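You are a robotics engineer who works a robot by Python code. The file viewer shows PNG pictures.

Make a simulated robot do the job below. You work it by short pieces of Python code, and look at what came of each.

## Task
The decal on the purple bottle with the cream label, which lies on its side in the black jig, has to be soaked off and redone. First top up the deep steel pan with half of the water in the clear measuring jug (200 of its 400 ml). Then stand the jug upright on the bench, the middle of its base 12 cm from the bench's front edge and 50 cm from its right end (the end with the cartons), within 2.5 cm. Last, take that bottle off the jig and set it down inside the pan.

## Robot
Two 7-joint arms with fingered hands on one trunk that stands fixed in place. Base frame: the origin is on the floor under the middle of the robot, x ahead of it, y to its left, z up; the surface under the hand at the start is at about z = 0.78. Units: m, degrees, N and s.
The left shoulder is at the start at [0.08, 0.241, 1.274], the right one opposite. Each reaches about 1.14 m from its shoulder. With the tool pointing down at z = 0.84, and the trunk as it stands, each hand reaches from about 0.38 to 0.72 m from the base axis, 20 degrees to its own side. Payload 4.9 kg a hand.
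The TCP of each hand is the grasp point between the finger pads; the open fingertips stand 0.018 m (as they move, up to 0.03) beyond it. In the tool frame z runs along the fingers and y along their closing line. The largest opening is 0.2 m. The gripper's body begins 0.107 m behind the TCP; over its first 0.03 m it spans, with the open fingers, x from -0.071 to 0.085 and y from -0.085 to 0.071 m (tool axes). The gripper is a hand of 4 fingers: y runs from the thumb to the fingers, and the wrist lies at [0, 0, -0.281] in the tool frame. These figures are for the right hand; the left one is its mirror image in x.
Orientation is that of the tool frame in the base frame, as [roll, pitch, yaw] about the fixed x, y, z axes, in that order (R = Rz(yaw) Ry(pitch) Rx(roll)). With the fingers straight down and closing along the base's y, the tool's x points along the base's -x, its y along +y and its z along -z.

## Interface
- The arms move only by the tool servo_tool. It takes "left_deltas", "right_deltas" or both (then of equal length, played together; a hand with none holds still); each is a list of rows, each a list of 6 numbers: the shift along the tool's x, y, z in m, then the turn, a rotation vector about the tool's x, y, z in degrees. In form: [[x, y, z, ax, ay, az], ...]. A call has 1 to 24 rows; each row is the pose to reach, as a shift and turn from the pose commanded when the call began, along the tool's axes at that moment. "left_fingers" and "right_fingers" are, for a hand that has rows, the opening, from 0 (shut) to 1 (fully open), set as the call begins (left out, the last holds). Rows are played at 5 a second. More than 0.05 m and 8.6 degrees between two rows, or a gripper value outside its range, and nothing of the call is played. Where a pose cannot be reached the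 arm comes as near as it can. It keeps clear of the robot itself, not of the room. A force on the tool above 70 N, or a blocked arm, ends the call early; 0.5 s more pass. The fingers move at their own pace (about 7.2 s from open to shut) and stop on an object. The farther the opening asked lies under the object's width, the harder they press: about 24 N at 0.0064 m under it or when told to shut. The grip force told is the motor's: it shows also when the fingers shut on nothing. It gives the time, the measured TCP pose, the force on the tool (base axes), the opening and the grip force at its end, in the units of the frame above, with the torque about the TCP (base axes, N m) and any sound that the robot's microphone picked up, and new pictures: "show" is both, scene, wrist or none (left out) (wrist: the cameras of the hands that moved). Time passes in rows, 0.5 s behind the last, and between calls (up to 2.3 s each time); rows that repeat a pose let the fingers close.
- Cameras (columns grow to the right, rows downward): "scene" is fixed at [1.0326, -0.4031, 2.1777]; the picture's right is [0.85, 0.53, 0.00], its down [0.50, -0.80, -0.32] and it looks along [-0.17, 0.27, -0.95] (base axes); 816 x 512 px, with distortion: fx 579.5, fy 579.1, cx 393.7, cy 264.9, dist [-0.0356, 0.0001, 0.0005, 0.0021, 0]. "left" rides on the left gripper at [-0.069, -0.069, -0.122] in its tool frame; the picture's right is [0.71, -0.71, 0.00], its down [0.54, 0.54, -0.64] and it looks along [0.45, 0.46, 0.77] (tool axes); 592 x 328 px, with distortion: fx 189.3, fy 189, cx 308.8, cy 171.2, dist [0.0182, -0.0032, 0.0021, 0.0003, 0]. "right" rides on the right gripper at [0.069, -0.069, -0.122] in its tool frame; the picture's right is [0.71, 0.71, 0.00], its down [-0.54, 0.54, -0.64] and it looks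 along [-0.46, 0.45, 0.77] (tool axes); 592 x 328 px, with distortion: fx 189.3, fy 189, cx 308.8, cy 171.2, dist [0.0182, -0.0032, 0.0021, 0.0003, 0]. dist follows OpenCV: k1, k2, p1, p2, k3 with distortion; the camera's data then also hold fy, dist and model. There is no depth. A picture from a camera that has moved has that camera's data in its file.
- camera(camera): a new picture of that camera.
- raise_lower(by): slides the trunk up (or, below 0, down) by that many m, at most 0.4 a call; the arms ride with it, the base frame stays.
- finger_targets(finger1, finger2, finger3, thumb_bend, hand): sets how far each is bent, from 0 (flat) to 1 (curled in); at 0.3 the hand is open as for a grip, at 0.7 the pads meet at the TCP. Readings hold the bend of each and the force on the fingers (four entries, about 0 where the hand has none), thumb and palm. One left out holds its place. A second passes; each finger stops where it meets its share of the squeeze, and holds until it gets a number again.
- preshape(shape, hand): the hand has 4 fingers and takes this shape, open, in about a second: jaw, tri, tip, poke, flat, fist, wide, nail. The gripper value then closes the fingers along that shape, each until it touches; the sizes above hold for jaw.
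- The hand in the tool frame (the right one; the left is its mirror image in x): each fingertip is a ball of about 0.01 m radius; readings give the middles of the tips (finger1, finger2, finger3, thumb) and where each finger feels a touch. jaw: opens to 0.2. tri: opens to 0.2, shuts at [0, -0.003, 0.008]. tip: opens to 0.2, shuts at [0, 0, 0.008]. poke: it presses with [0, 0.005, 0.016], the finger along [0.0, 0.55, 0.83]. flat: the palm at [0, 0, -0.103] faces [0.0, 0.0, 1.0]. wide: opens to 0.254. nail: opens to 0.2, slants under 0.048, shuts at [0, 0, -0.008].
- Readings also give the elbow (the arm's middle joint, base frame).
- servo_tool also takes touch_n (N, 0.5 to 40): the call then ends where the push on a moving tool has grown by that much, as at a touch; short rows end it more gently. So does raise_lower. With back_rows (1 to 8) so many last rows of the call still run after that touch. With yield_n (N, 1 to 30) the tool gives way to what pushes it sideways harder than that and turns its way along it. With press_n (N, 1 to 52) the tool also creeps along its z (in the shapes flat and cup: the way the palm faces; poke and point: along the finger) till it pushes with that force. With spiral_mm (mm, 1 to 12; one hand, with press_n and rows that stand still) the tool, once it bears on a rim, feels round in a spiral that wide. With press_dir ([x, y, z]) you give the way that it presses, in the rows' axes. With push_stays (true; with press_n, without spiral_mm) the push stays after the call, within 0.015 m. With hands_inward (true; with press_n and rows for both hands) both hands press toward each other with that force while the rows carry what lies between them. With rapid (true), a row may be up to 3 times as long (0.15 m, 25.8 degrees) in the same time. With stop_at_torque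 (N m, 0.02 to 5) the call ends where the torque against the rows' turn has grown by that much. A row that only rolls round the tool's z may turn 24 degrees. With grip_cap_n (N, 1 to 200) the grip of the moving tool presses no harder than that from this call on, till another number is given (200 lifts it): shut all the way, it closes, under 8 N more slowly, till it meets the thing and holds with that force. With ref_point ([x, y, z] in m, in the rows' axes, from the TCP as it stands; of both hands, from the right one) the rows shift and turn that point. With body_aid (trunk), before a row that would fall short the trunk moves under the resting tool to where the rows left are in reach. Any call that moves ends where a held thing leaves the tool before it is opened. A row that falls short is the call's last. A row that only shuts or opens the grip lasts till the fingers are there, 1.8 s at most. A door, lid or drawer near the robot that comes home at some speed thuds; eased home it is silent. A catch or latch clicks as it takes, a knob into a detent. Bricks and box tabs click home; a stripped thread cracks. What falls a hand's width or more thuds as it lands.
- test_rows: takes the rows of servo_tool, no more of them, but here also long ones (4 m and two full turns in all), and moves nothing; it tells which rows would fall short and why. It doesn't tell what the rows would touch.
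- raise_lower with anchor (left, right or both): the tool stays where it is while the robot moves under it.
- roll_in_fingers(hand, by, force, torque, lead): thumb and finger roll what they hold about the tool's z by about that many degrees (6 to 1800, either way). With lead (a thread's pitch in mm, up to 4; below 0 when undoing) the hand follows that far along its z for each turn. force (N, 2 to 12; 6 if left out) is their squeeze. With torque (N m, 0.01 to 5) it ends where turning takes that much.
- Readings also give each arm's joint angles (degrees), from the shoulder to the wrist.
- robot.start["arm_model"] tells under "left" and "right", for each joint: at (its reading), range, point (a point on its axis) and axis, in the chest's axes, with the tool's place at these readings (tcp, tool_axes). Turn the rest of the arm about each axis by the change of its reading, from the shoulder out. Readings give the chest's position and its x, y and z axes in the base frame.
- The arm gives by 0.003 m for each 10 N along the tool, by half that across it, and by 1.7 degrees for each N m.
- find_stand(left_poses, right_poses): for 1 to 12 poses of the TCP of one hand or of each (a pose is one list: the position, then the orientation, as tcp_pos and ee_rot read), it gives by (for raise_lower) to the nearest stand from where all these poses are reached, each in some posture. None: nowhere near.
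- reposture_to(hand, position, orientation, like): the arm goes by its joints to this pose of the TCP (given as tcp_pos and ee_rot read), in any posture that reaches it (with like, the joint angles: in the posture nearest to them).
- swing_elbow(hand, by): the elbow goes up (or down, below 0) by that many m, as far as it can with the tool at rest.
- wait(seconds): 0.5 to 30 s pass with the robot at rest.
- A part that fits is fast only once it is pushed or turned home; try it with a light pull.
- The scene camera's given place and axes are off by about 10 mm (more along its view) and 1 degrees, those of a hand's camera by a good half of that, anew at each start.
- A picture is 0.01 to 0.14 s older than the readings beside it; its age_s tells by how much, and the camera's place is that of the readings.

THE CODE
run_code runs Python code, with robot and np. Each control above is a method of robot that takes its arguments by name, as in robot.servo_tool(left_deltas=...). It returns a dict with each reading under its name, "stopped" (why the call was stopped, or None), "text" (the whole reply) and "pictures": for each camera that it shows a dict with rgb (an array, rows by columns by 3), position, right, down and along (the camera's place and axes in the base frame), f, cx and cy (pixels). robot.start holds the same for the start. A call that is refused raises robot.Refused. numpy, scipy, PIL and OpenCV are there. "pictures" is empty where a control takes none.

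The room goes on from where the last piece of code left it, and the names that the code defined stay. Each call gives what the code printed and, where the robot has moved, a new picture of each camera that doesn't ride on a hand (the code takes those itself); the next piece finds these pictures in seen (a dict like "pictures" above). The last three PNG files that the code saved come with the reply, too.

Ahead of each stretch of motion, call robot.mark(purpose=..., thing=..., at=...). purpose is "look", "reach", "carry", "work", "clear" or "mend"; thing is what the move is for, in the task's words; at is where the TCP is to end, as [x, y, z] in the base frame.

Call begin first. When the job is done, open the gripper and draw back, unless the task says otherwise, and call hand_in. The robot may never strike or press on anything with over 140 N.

Request:
begin()

```text
The code runs in /workdir/runs/start0.
time_s: 0.0
left_tcp_pos: [0.7735, 0.2967, 1.1508]
left_ee_rot: [-179.9, -0.2, -180.0]
left_contact_force: [-0.3, -0.1, 0.4]
left_wrist_torque: [-0.03, 0.01, -0.05]
left_width: 0.1998
left_grasp_force: 0.0
left_shape: jaw
left_bend: [0.3, 0.3, 0.3, 0.3]
left_finger forces: [0.1, 0.0, 0.0, 0.0, 0.0, 0.0]
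left_fingertips: [[-0.1104, 0.0004, 0.0084], [0.0002, 0.1094, 0.0077], [0.1101, -0.0003, 0.0084], [0.0001, -0.1098, 0.0083]]
left_joint angles: [-30.4, 86.2, 63.4, 81.5, -81.3, -115.5, 41.8]
left_elbow: [0.4857, 0.044, 1.2631]
right_tcp_pos: [0.7808, -0.2698, 1.0993]
right_ee_rot: [-180.0, -0.2, 179.9]
right_contact_force: [-0.5, 1.1, -0.3]
right_wrist_torque: [0.0, -0.02, 0.02]
right_width: 0.1998
right_grasp_force: 0.1
right_shape: jaw
right_bend: [0.3, 0.3, 0.3, 0.3]
right_finger forces: [0.0, 0.0, 0.1, 0.0, 0.0, 0.0]
right_fingertips: [[0.11, -0.0001, 0.0078], [0.0, 0.1096, 0.0081], [-0.109, -0.0002, 0.0078], [-0.0003, -0.1102, 0.0075]]
right_joint angles: [36.7, 80.0, -62.0, 82.2, 74.6, -115.6, -50.5]
right_elbow: [0.4595, -0.4793, 1.2157]
trunk travel left (down, up): [-0.292, 0.548]
chest position: [0.0065, -0.0011, 1.2752]
chest axes: [[1.0, -0.0002, -0.0058], [0.0002, 1.0, 0.0012], [0.0058, -0.0012, 1.0]]
at 0 s; pictures: scene
```

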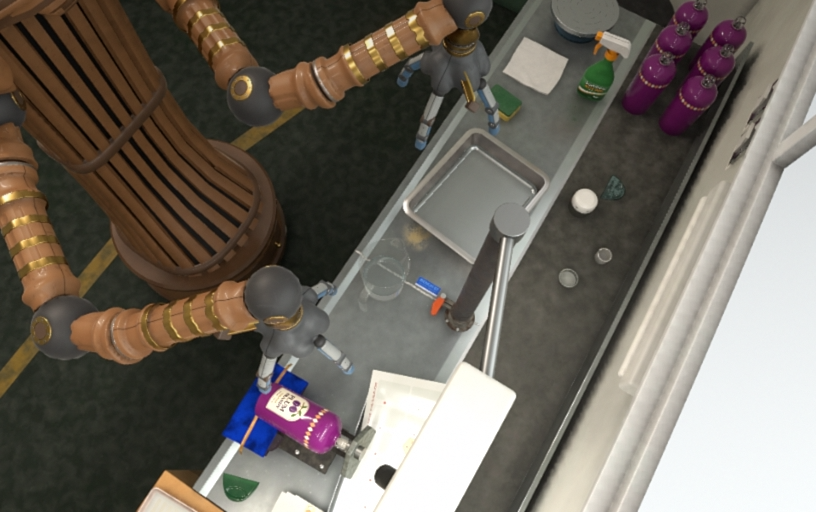

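```python
import numpy as np, cv2
from PIL import Image
print(robot.start.keys())
print(robot.start['arm_model'])
pics={}
for c in ['scene','left','right']:
    r=robot.camera(camera=c)
    p=r['pictures'][c]; pics[c]=p
    print(c,{k:v for k,v in p.items() if k!='rgb'})
    im=Image.fromarray(p['rgb']); im=im.resize((im.width*2,im.height*2),Image.LANCZOS); im.save(f'{c}0.png')
print(r['text'])
```

```text
dict_keys(['stopped', 'text', 'time_s', 'left_tcp_pos', 'left_ee_rot', 'left_contact_force', 'left_wrist_torque', 'left_width', 'left_grasp_force', 'left_shape', 'left_bend', 'left_finger forces', 'left_fingertips', 'left_joint angles', 'left_elbow', 'right_tcp_pos', 'right_ee_rot', 'right_contact_force', 'right_wrist_torque', 'right_width', 'right_grasp_force', 'right_shape', 'right_bend', 'right_finger forces', 'right_fingertips', 'right_joint angles', 'right_elbow', 'trunk travel left (down, up)', 'chest position', 'chest axes', 'pictures', 'arm_model'])
{'left': {'at': [-30.38, 86.17, 63.35, 81.52, -81.31, -115.49, 41.78], 'range': [[-107.0, 107.0], [-66.0, 124.0], [-147.0, 147.0], [2.0, 147.0], [-164.0, 164.0], [-115.0, 115.0], [-172.0, 172.0]], 'point': [[0.0719, 0.2426, 0.1106], [0.0726, 0.2425, 0.0003], [0.1881, 0.1748, -0.0079], [0.4773, 0.0481, -0.0085], [0.5886, 0.1119, 0.0438], [0.7562, 0.301, 0.166], [0.7569, 0.3008, 0.096]], 'axis': [[-0.0058, 0.0012, 1.0], [-0.5057, -0.8627, -0.0019], [-0.8612, 0.5047, 0.0611], [-0.1805, -0.416, 0.8912], [-0.5971, -0.6737, -0.4354], [0.7454, -0.6666, 0.0093], [-0.0107, 0.0019, 0.9999]], 'slides': [False, False, False, False, False, False, False], 'tcp': [0.7592, 0.3004, -0.1146], 'tool_axes': [[-0.9999, 0.0005, -0.0107], [0.0005, 1.0, -0.0019], [0.0107, -0.0019, -0.9999]]}, 'right': {'at': [36.66, 79.96, -62.03, 82.24,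 74.64, -115.56, -50.51], 'range': [[-107.0, 107.0], [-66.0, 124.0], [-147.0, 147.0], [2.0, 147.0], [-164.0, 164.0], [-115.0, 115.0], [-172.0, 172.0]], 'point': [[0.0719, -0.2392, 0.1112], [0.0725, -0.2394, 0.0009], [0.1787, -0.3183, -0.0218], [0.4507, -0.475, -0.0554], [0.5712, -0.4269, -0.0072], [0.7653, -0.2656, 0.1156], [0.766, -0.2657, 0.0456]], 'axis': [[0.0058, -0.0012, -1.0], [-0.597, -0.8022, -0.0025], [0.7909, -0.5881, -0.1689], [-0.1617, -0.4671, 0.8693], [0.6916, 0.5748, 0.4374], [0.636, -0.7716, 0.0084], [0.0105, -0.0022, -0.9999]], 'slides': [False, False, False, False, False, False, False], 'tcp': [0.7683, -0.2662, -0.1651], 'tool_axes': [[-0.9999, -0.0001, -0.0105], [-0.0001, 1.0, -0.0022], [0.0105, -0.0022, -0.9999]]}}
scene {'position': array([ 1.0326, -0.4031,  2.1777]), 'right': array([0.8473, 0.5311, 0.    ]), 'down': array([ 0.5028, -0.8022, -0.3219]), 'along': array([-0.171 ,  0.2727, -0.9468]), 'f': 579.5, 'cx': 393.7, 'cy': 264.9, 'fy': 579.1, 'dist': array([-0.0356,  0.0001,  0.0005,  0.0021,  0.    ]), 'model': 'radial', 'age_s': 0.044}
left {'position': array([0.8417, 0.2296, 1.2741]), 'right': array([-7.081e-01, -7.061e-01,  1.000e-04]), 'down': array([-0.5408,  0.5423,  0.6431]), 'along': array([-0.4541,  0.4553, -0.7658]), 'f': 189.3, 'cx': 308.8, 'cy': 171.2, 'fy': 189.0, 'dist': array([ 0.0182, -0.0032,  0.0021,  0.0003,  0.    ]), 'model': 'radial', 'age_s': 0.024}
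right {'position': array([ 0.7126, -0.3376,  1.2207]), 'right': array([-0.7057,  0.7085, -0.0014]), 'down': array([0.5428, 0.542 , 0.6416]), 'along': array([ 0.4553,  0.4521, -0.767 ]), 'f': 189.3, 'cx': 308.8, 'cy': 171.2, 'fy': 189.0, 'dist': array([ 0.0182, -0.0032,  0.0021,  0.0003,  0.    ]), 'model': 'radial', 'age_s': 0.025}
taken
at 0 s; pictures: scene0.png, left0.png, right0.png
```

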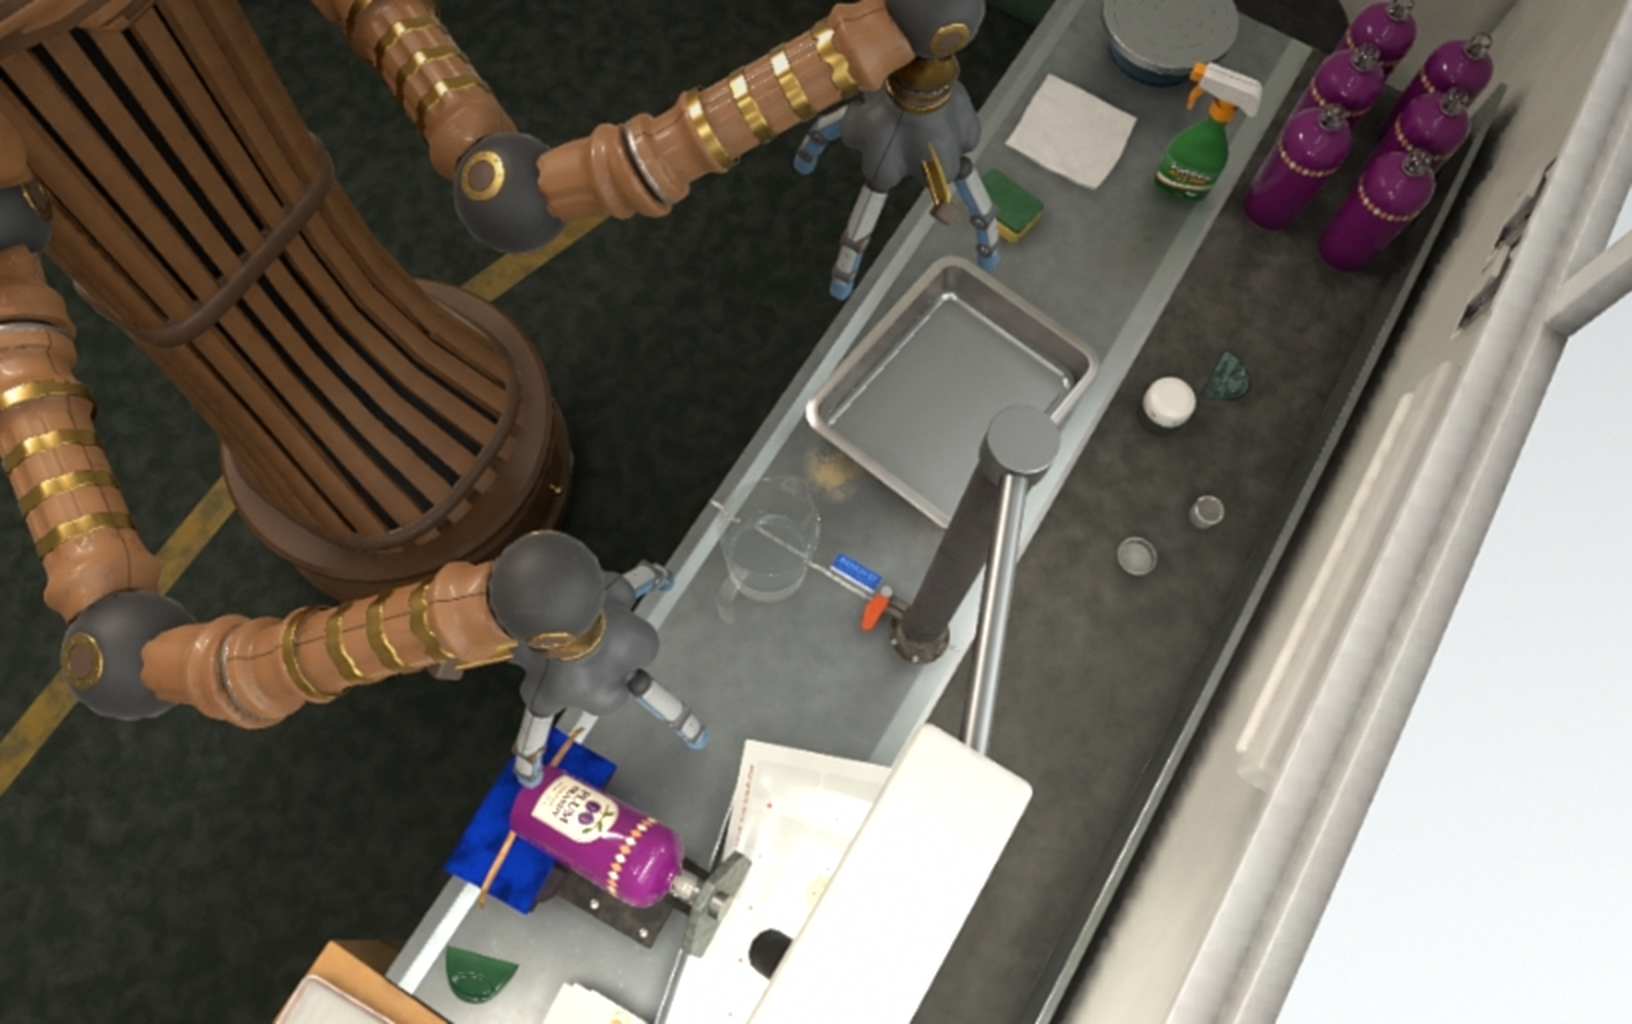

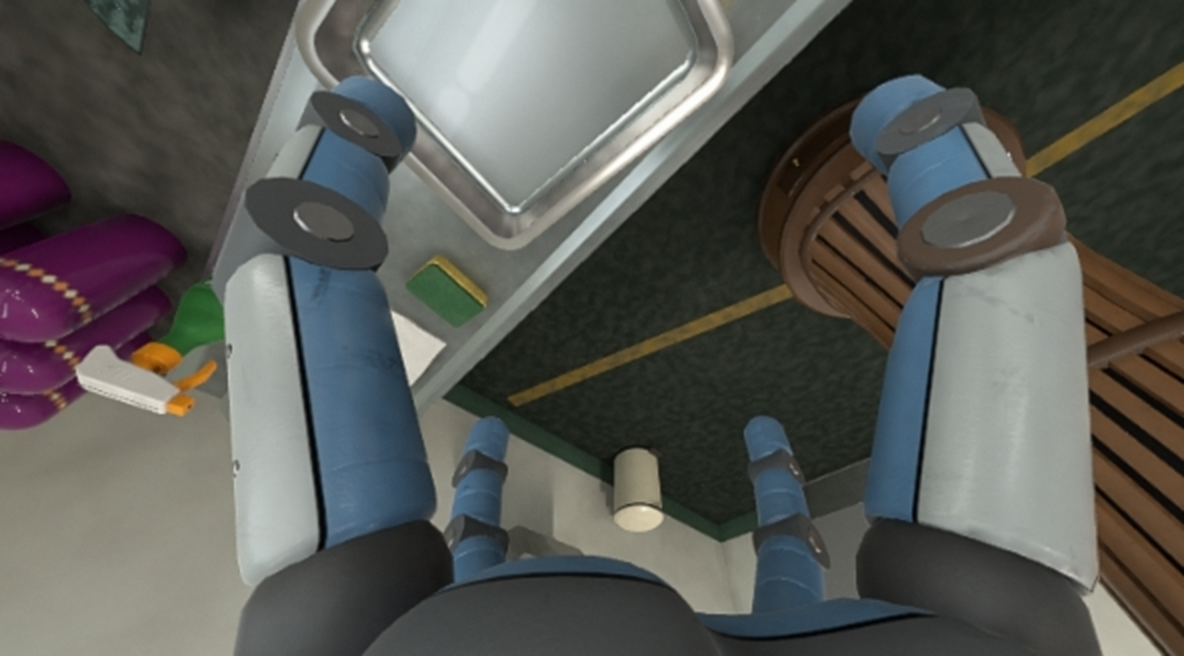

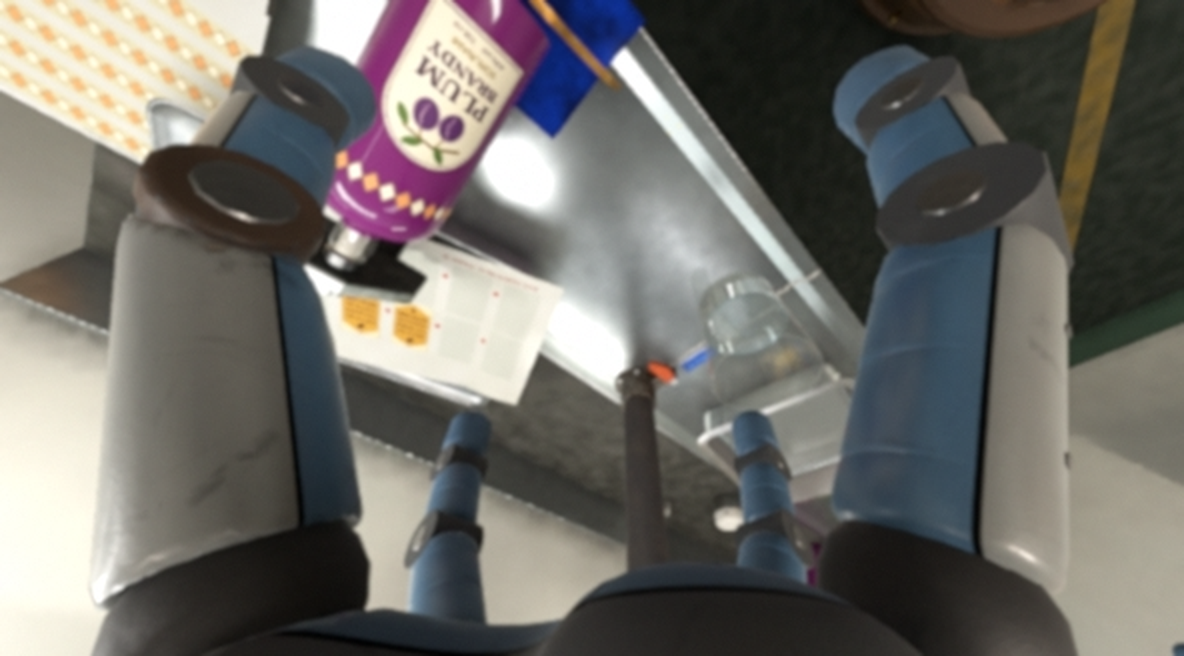

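```python
from scipy.spatial.transform import Rotation as Rot
from PIL import ImageDraw
def Kof(p): return np.array([[p['f'],0,p['cx']],[0,p.get('fy',p['f']),p['cy']],[0,0,1.]])
def Rof(p):
    M=np.array([p['right'],p['down'],p['along']],float)
    u,s,vt=np.linalg.svd(M); return u@vt
def proj(p,P):
    P=np.atleast_2d(np.array(P,float)); Q=(P-p['position'])@Rof(p).T
    x=Q[:,0]/Q[:,2]; y=Q[:,1]/Q[:,2]; k1,k2,p1,p2,k3=p['dist']; r2=x*x+y*y
    d=1+k1*r2+k2*r2**2+k3*r2**3
    xd=x*d+2*p1*x*y+p2*(r2+2*x*x); yd=y*d+p1*(r2+2*y*y)+2*p2*x*y
    uv=np.stack([p['f']*xd+p['cx'],p['fy']*yd+p['cy']],1)
    uv[(Q[:,2]<=0.005)|(r2>5)]=-1e4
    return uv
def ray(p,uv):
    n=cv2.undistortPointsIter(np.array(uv,float).reshape(-1,1,2),Kof(p),np.array(p['dist'],float),None,None,(3,100,1e-9)).reshape(-1,2)
    d=np.c_[n,np.ones(len(n))]@Rof(p); return d/np.linalg.norm(d,axis=1)[:,None]
def back(p,uv,z):
    d=ray(p,uv); t=(z-p['position'][2])/d[:,2]; return p['position']+d*t[:,None]
def tri(obs):
    A=np.zeros((3,3));b=np.zeros(3)
    for p,uv in obs:
        d=ray(p,uv)[0]; M=np.eye(3)-np.outer(d,d); A+=M; b+=M@p['position']
    X=np.linalg.solve(A,b)
    return X,[ (proj(p,X)[0]-uv).round(1) for p,uv in obs]
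def avg(c,n=8):
    ps=[robot.camera(camera=c)['pictures'][c] for i in range(n)]
    p=dict(ps[-1]); p['rgb']=np.mean([q['rgb'].astype(float) for q in ps],0).round().astype(np.uint8); return p
def crop(p,box,s,name,gain=None,pts=None,grid=20):
    a=p['rgb'][box[1]:box[3],box[0]:box[2]].astype(float)
    if gain: a=np.clip((a-gain[0])/(gain[1]-gain[0]),0,1)*255
    im=Image.fromarray(a.astype(np.uint8)).resize(((box[2]-box[0])*s,(box[3]-box[1])*s),Image.BICUBIC)
    d=ImageDraw.Draw(im)
    for u in range(-(-box[0]//grid)*grid,box[2],grid):
        x=(u-box[0]+.5)*s; d.line([x,0,x,8],fill='yellow'); d.text((x+2,8),str(u),fill='yellow')
    for v in range(-(-box[1]//grid)*grid,box[3],grid):
        y=(v-box[1]+.5)*s; d.line([0,y,8,y],fill='yellow'); d.text((10,y-4),str(v),fill='yellow')
    if pts is not None:
        for P,col in pts:
            for u,v in proj(p,P):
                x=(u-box[0]+.5)*s;y=(v-box[1]+.5)*s; d.ellipse([x-1,y-1,x+1,y+1],fill=col)
    im.save(name); return im
def ortho(p,z,xr,yr,res,name):
    xs=np.arange(xr[1],xr[0],-res); ys=np.arange(yr[1],yr[0],-res)
    X,Y=np.meshgrid(xs,ys,indexing='ij'); uv=proj(p,np.c_[X.ravel(),Y.ravel(),np.full(X.size,z)]).astype(np.float32)
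    o=cv2.remap(p['rgb'],uv[:,0].reshape(X.shape),uv[:,1].reshape(X.shape),cv2.INTER_CUBIC)
    im=Image.fromarray(o); d=ImageDraw.Draw(im)
    for x in np.arange(np.ceil(xr[0]*10)/10,xr[1],.1):
        d.text((2,(xr[1]-x)/res),f'{x:.1f}',fill='yellow')
        for y in np.arange(np.ceil(yr[0]*10)/10,yr[1],.1):
            u=(yr[1]-y)/res;v=(xr[1]-x)/res; d.line([u-3,v,u+3,v],fill='red'); d.line([u,v-3,u,v+3],fill='red')
    for y in np.arange(np.ceil(yr[0]*10)/10,yr[1],.1): d.text(((yr[1]-y)/res,2),f'{y:.1f}',fill='yellow')
    im.save(name); return im
np.set_printoptions(precision=4,suppress=True,linewidth=160)
S0=avg('scene');L0=avg('left');R0=avg('right')
print(np.abs(S0['rgb'].astype(float)-pics['scene']['rgb']).mean())
ortho(S0,.78,(.3,1.3),(-.8,.9),.001,'o.png')
crop(S0,(340,215,460,335),9,'jug.png',gain=(60,190),grid=10)
crop(S0,(130,340,420,512),5,'bot.png')
```

```text
0.6129150390625
at 0 s; pictures: o.png, jug.png, bot.png
```

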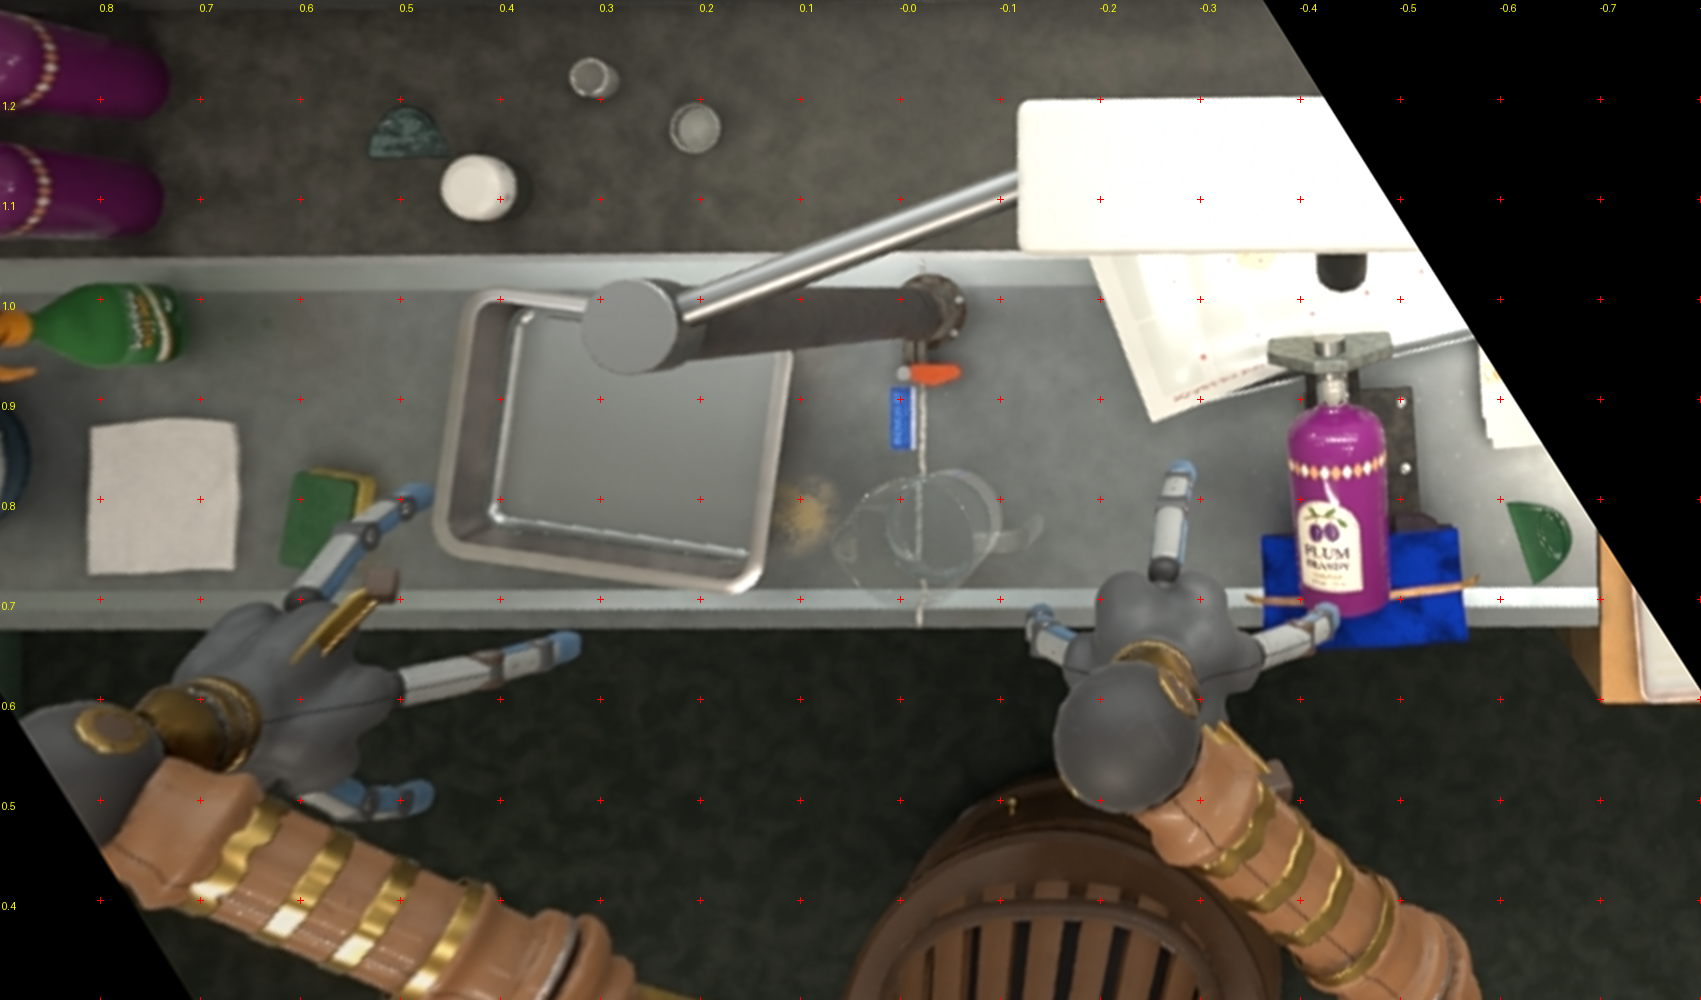

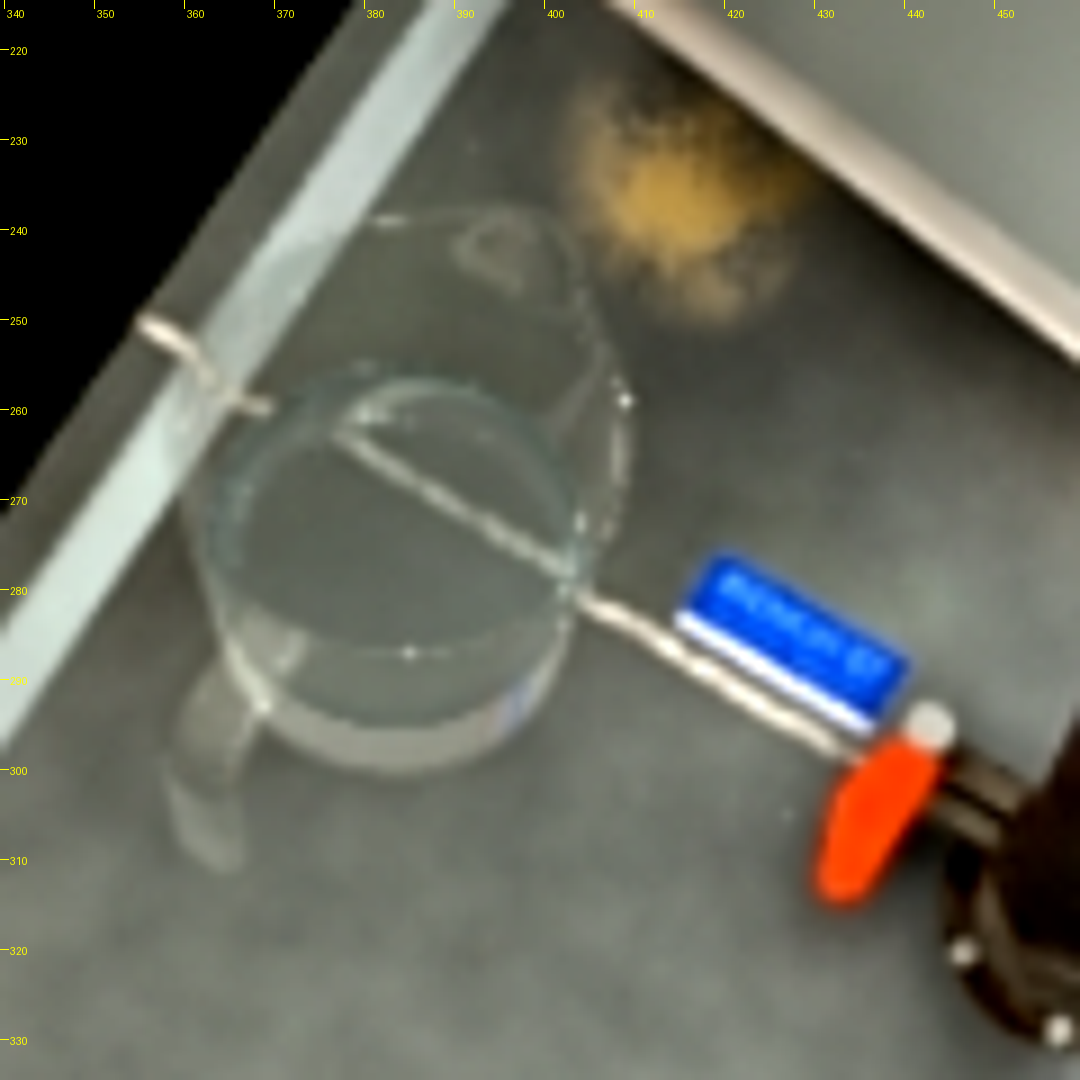

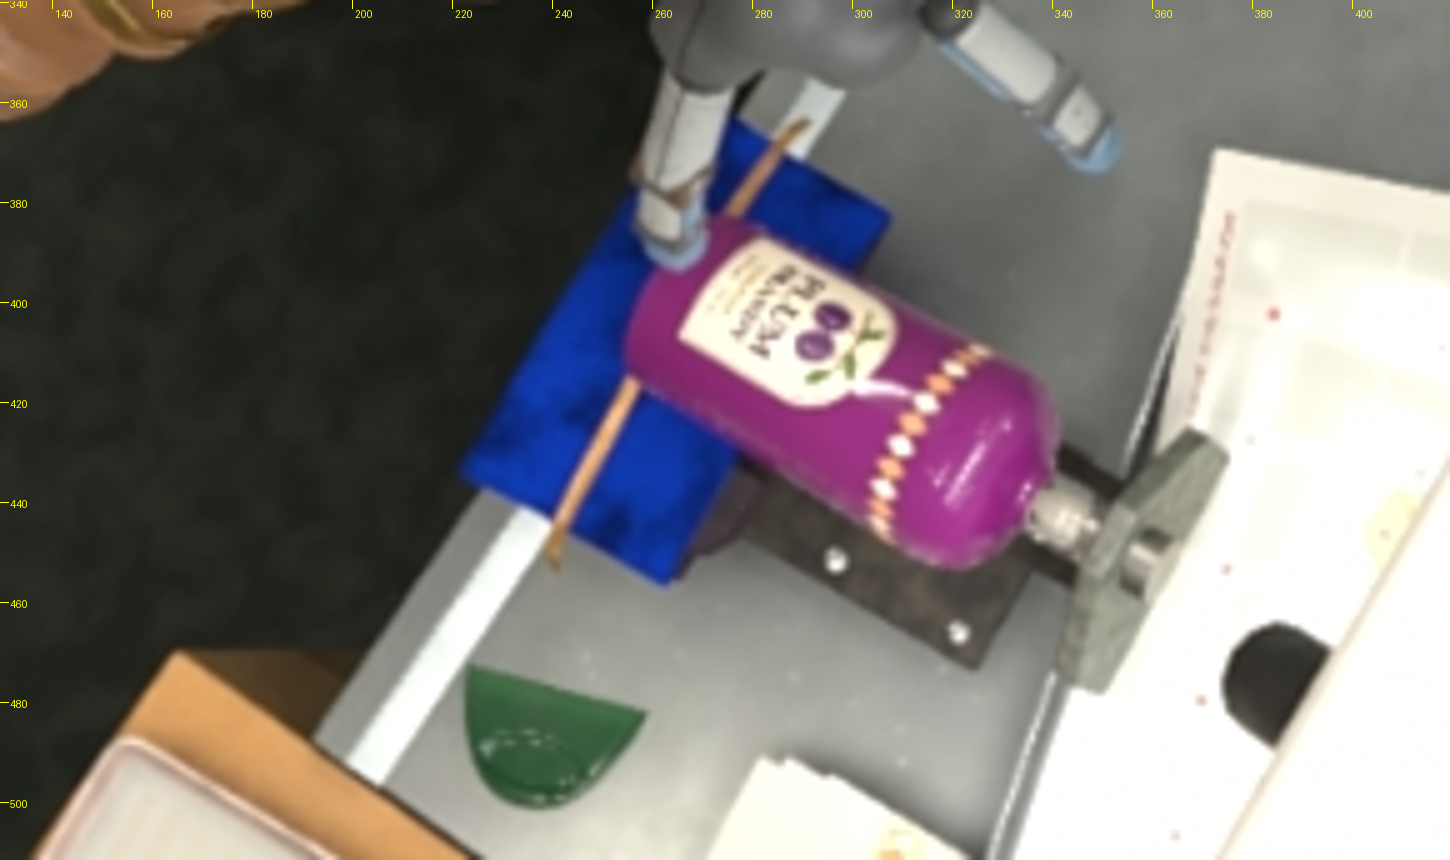

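```python
crop(R0,(290,100,450,260),7,'r_jug.png',gain=(40,210),grid=10)
crop(R0,(0,0,340,230),4,'r_bot.png')
crop(L0,(90,0,440,230),4,'l_pan.png')
```

```text
at 0 s; pictures: r_jug.png, r_bot.png, l_pan.png
```

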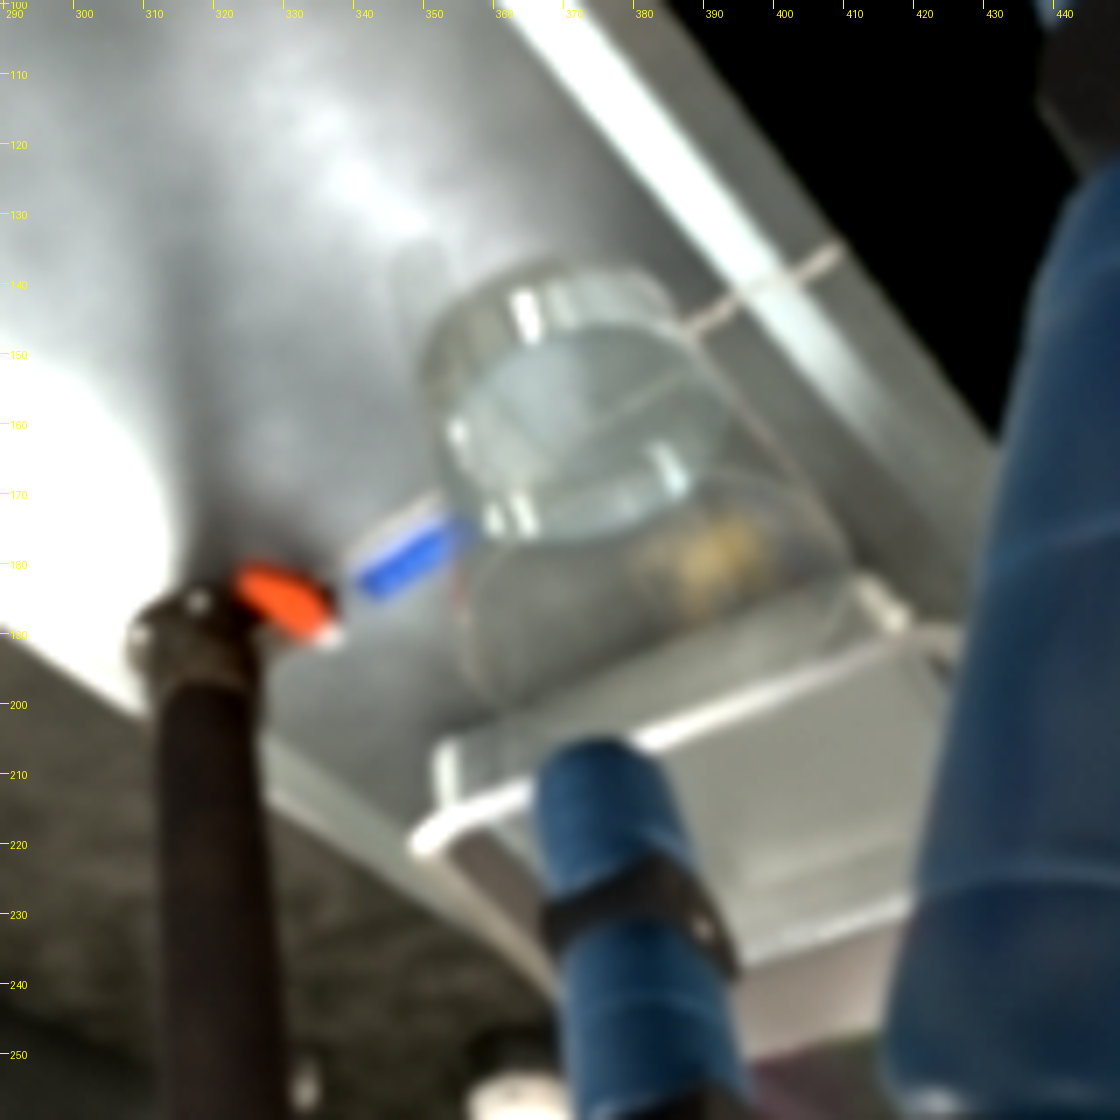

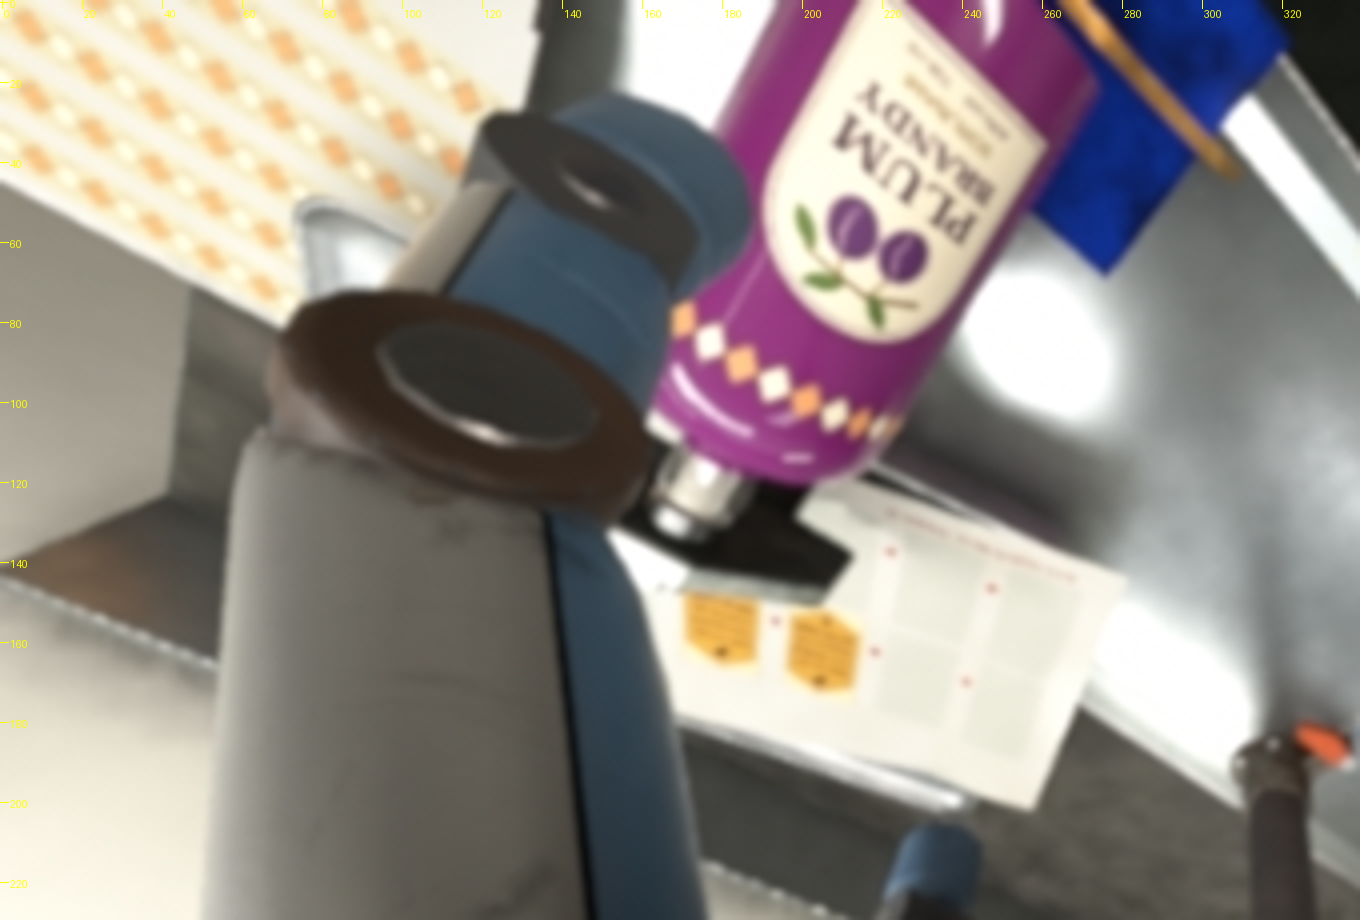

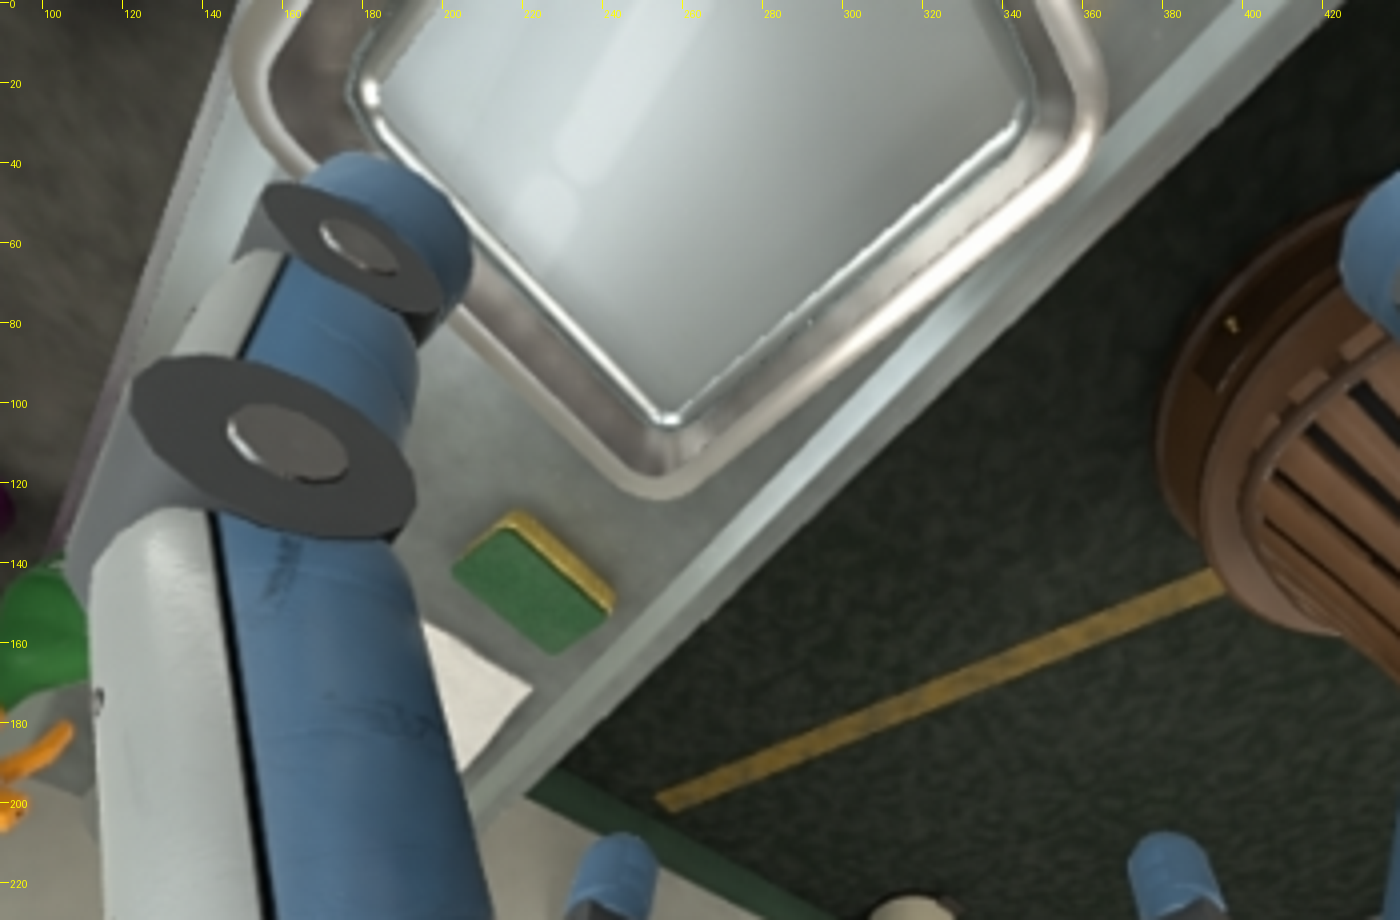

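```python
st=robot.start
def pose(r,h): return np.array(r[h+'_tcp_pos']),Rot.from_euler('xyz',r[h+'_ee_rot'],degrees=True).as_matrix()
tips={}
for h in ['left','right']:
    t,R=pose(st,h); tips[h]=t+np.array(st[h+'_fingertips'])@R.T; print(h,tips[h],proj(S0,tips[h]))
crop(S0,(380,40,580,280),5,'s_pan.png',pts=[(tips['left'],'red')],grid=10)
crop(S0,(220,260,400,420),7,'s_rh.png',pts=[(tips['right'],'red')],grid=10)
crop(S0,(470,0,770,220),5,'s_far.png',grid=10)
```

```text
left [[0.8839 0.2971 1.142 ]
 [0.7733 0.4061 1.1429]
 [0.6634 0.2964 1.1428]
 [0.7734 0.1869 1.1427]] [[512.4943 118.7487]
 [491.1749  58.3285]
 [421.2859  71.5811]
 [439.5108 133.0108]]
right [[ 0.6708 -0.2697  1.0919]
 [ 0.781  -0.1602  1.0912]
 [ 0.8898 -0.2702  1.0911]
 [ 0.7809 -0.38    1.0918]] [[272.7838 295.979 ]
 [350.8624 279.3198]
 [366.9514 355.8853]
 [286.0259 374.4596]]
at 0 s; pictures: s_pan.png, s_rh.png, s_far.png
```

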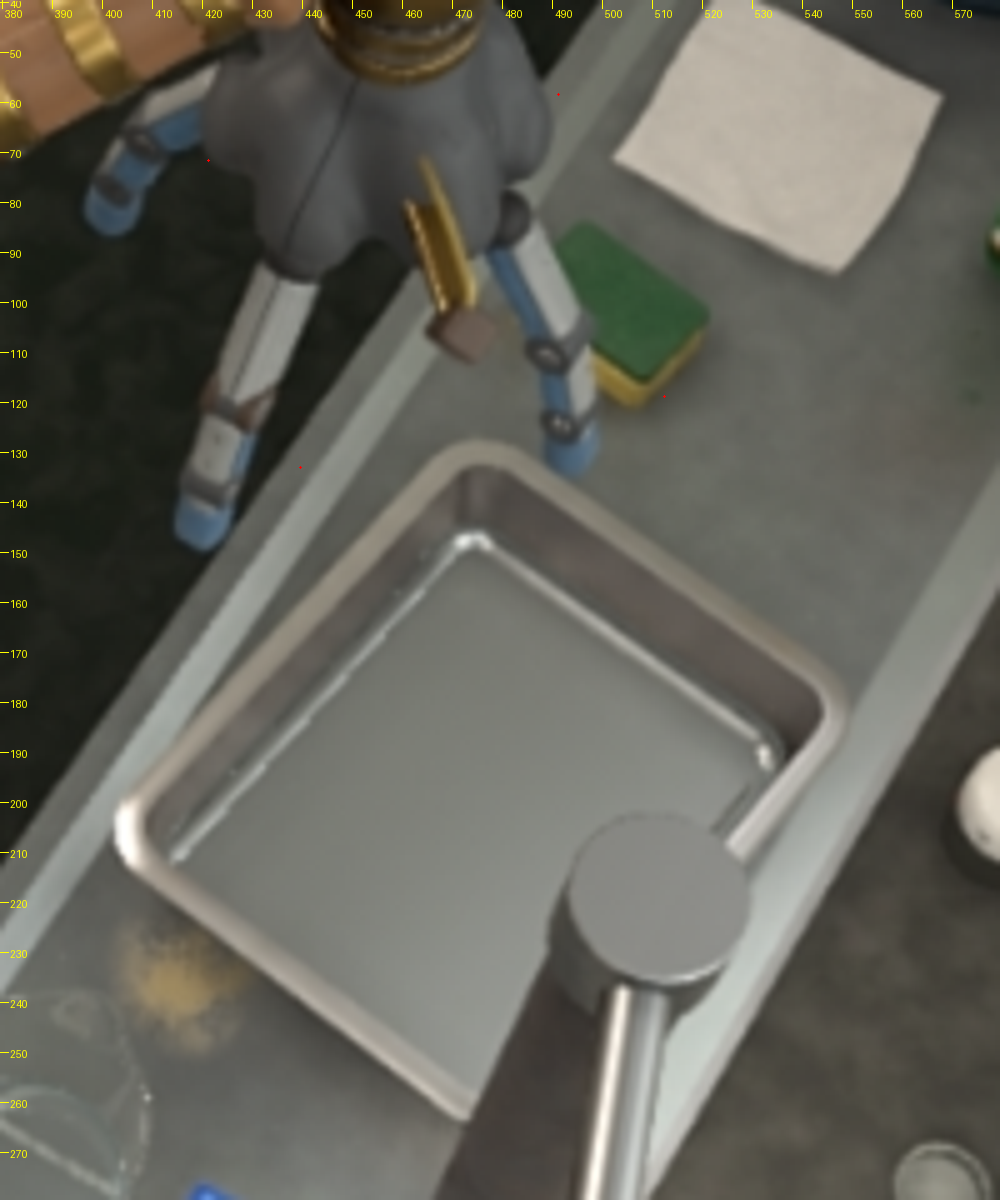

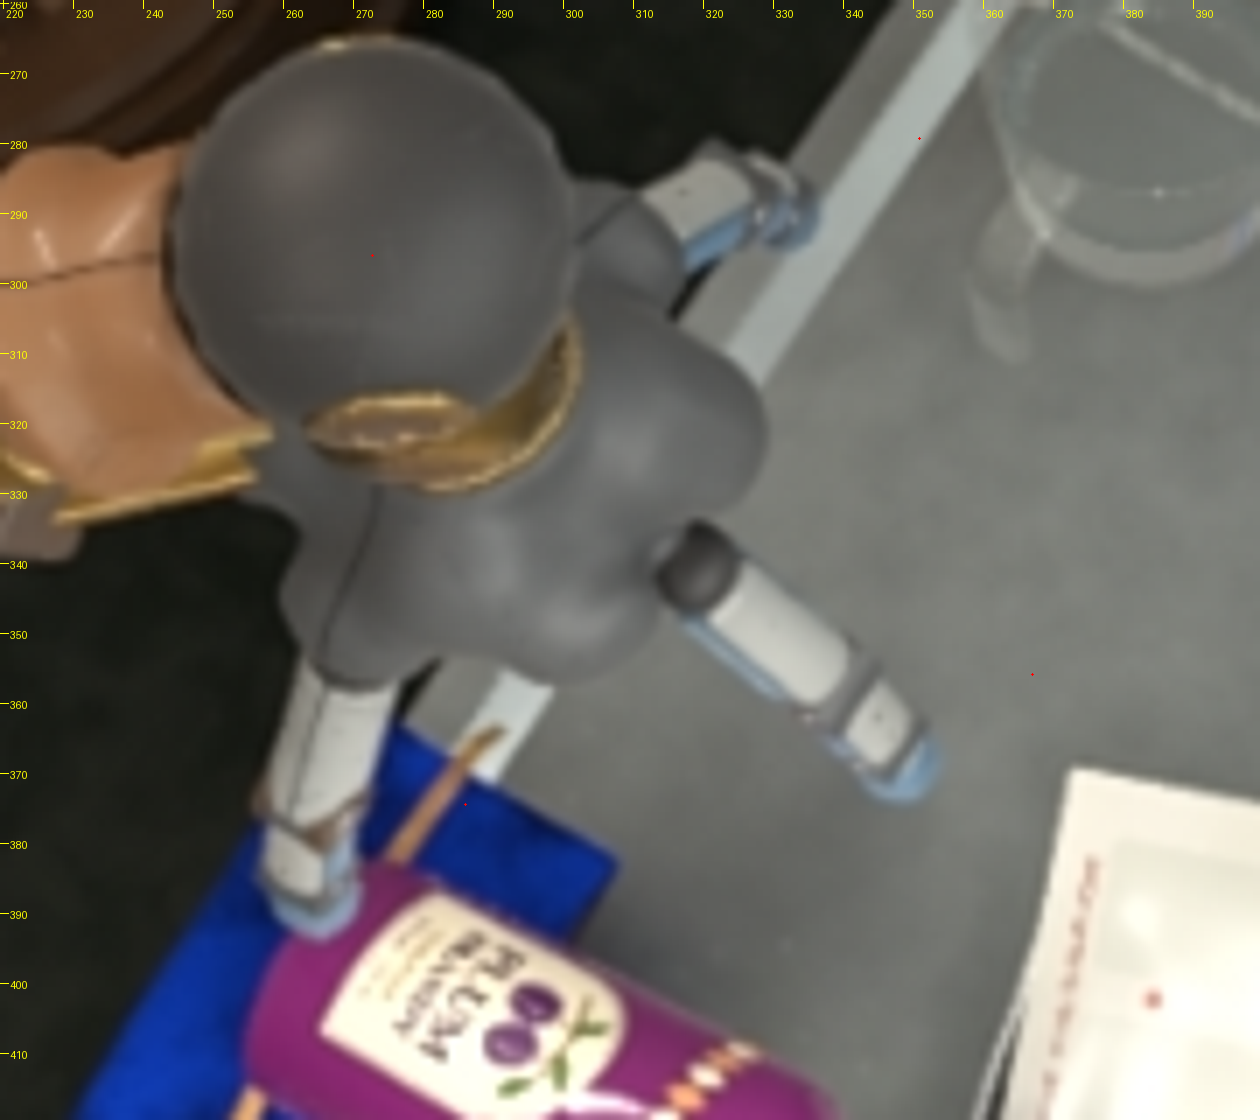

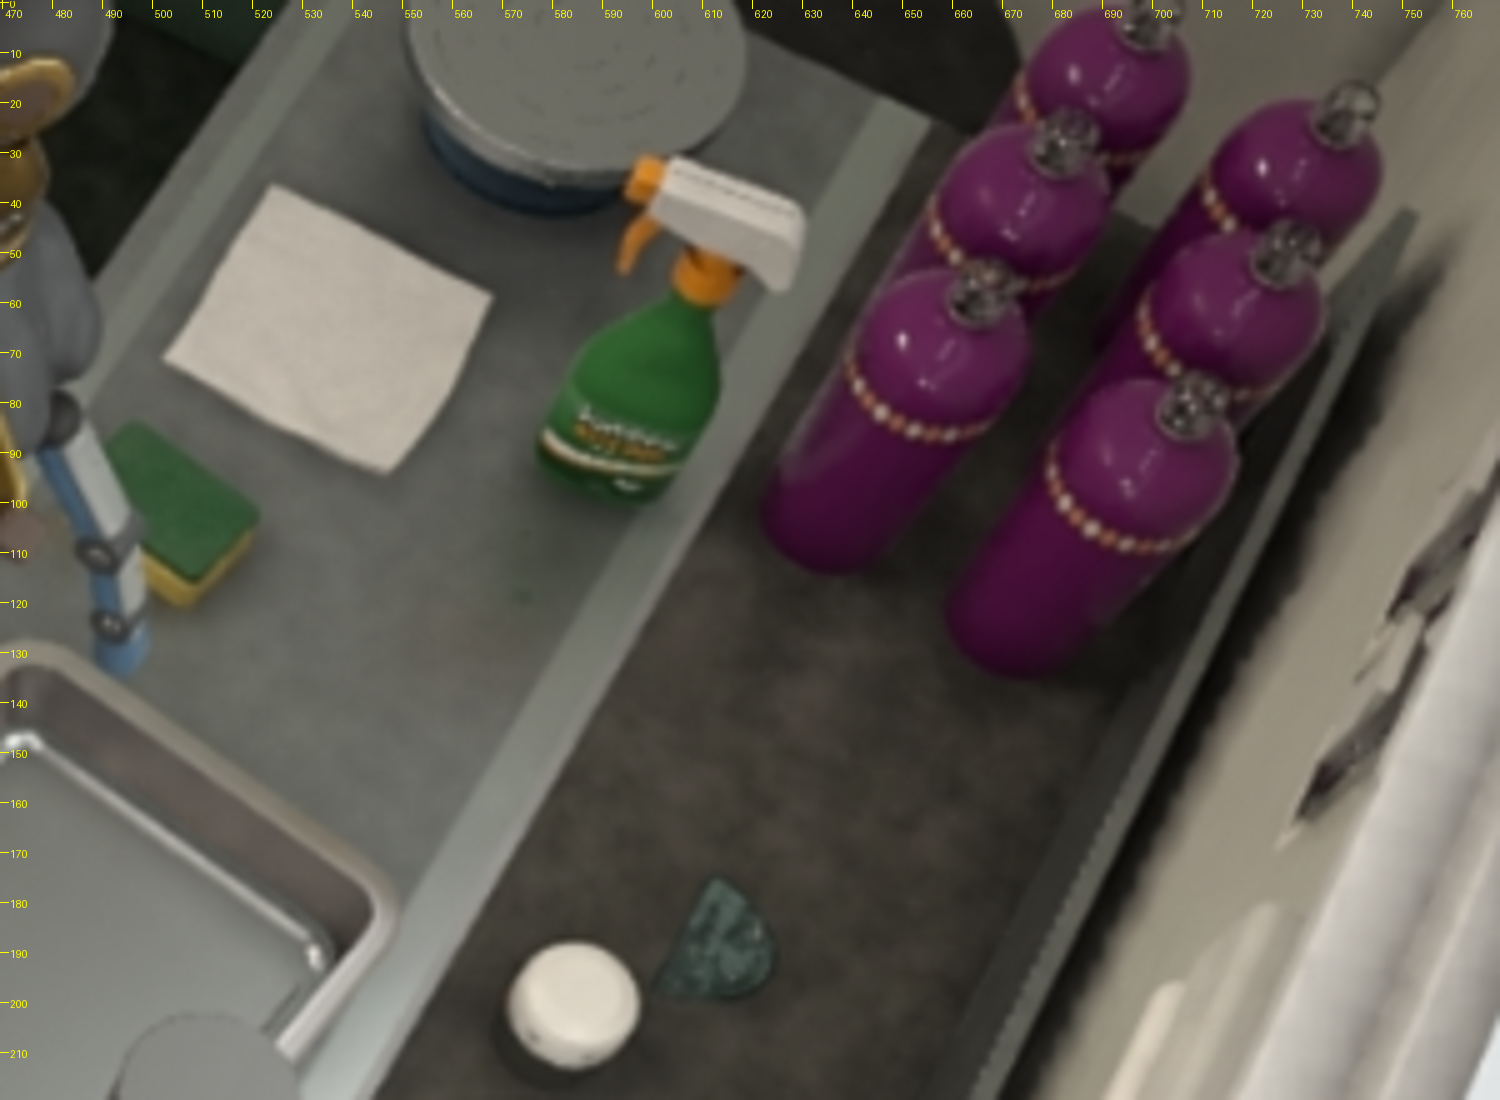

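```python
a=crop(S0,(215,55,295,135),7,'a.png',grid=10,gain=(0,140)); b=crop(S0,(20,285,100,365),7,'a.png',grid=10,gain=(0,140)); c=crop(S0,(235,255,315,335),7,'a.png',grid=10,gain=(0,140))
im=Image.new('RGB',(1680,560)); [im.paste(x,(560*i,0)) for i,x in enumerate([a,b,c])]; im.save('a.png')
def sph(c,r,p,n=40):
    d=c-p['position']; d/=np.linalg.norm(d); u=np.cross(d,[1,0,.1]);u/=np.linalg.norm(u);v=np.cross(d,u); t=np.linspace(0,2*np.pi,n)[:,None]; return c+r*(np.cos(t)*u+np.sin(t)*v)
crop(R0,(110,0,500,260),4,'b.png',pts=[(sph(c,.01,R0),'red') for c in tips['right']])
crop(L0,(40,0,500,260),4,'c.png',pts=[(sph(c,.01,L0),'red') for c in tips['left']])
```

```text
at 0 s; pictures: a.png, b.png, c.png
```

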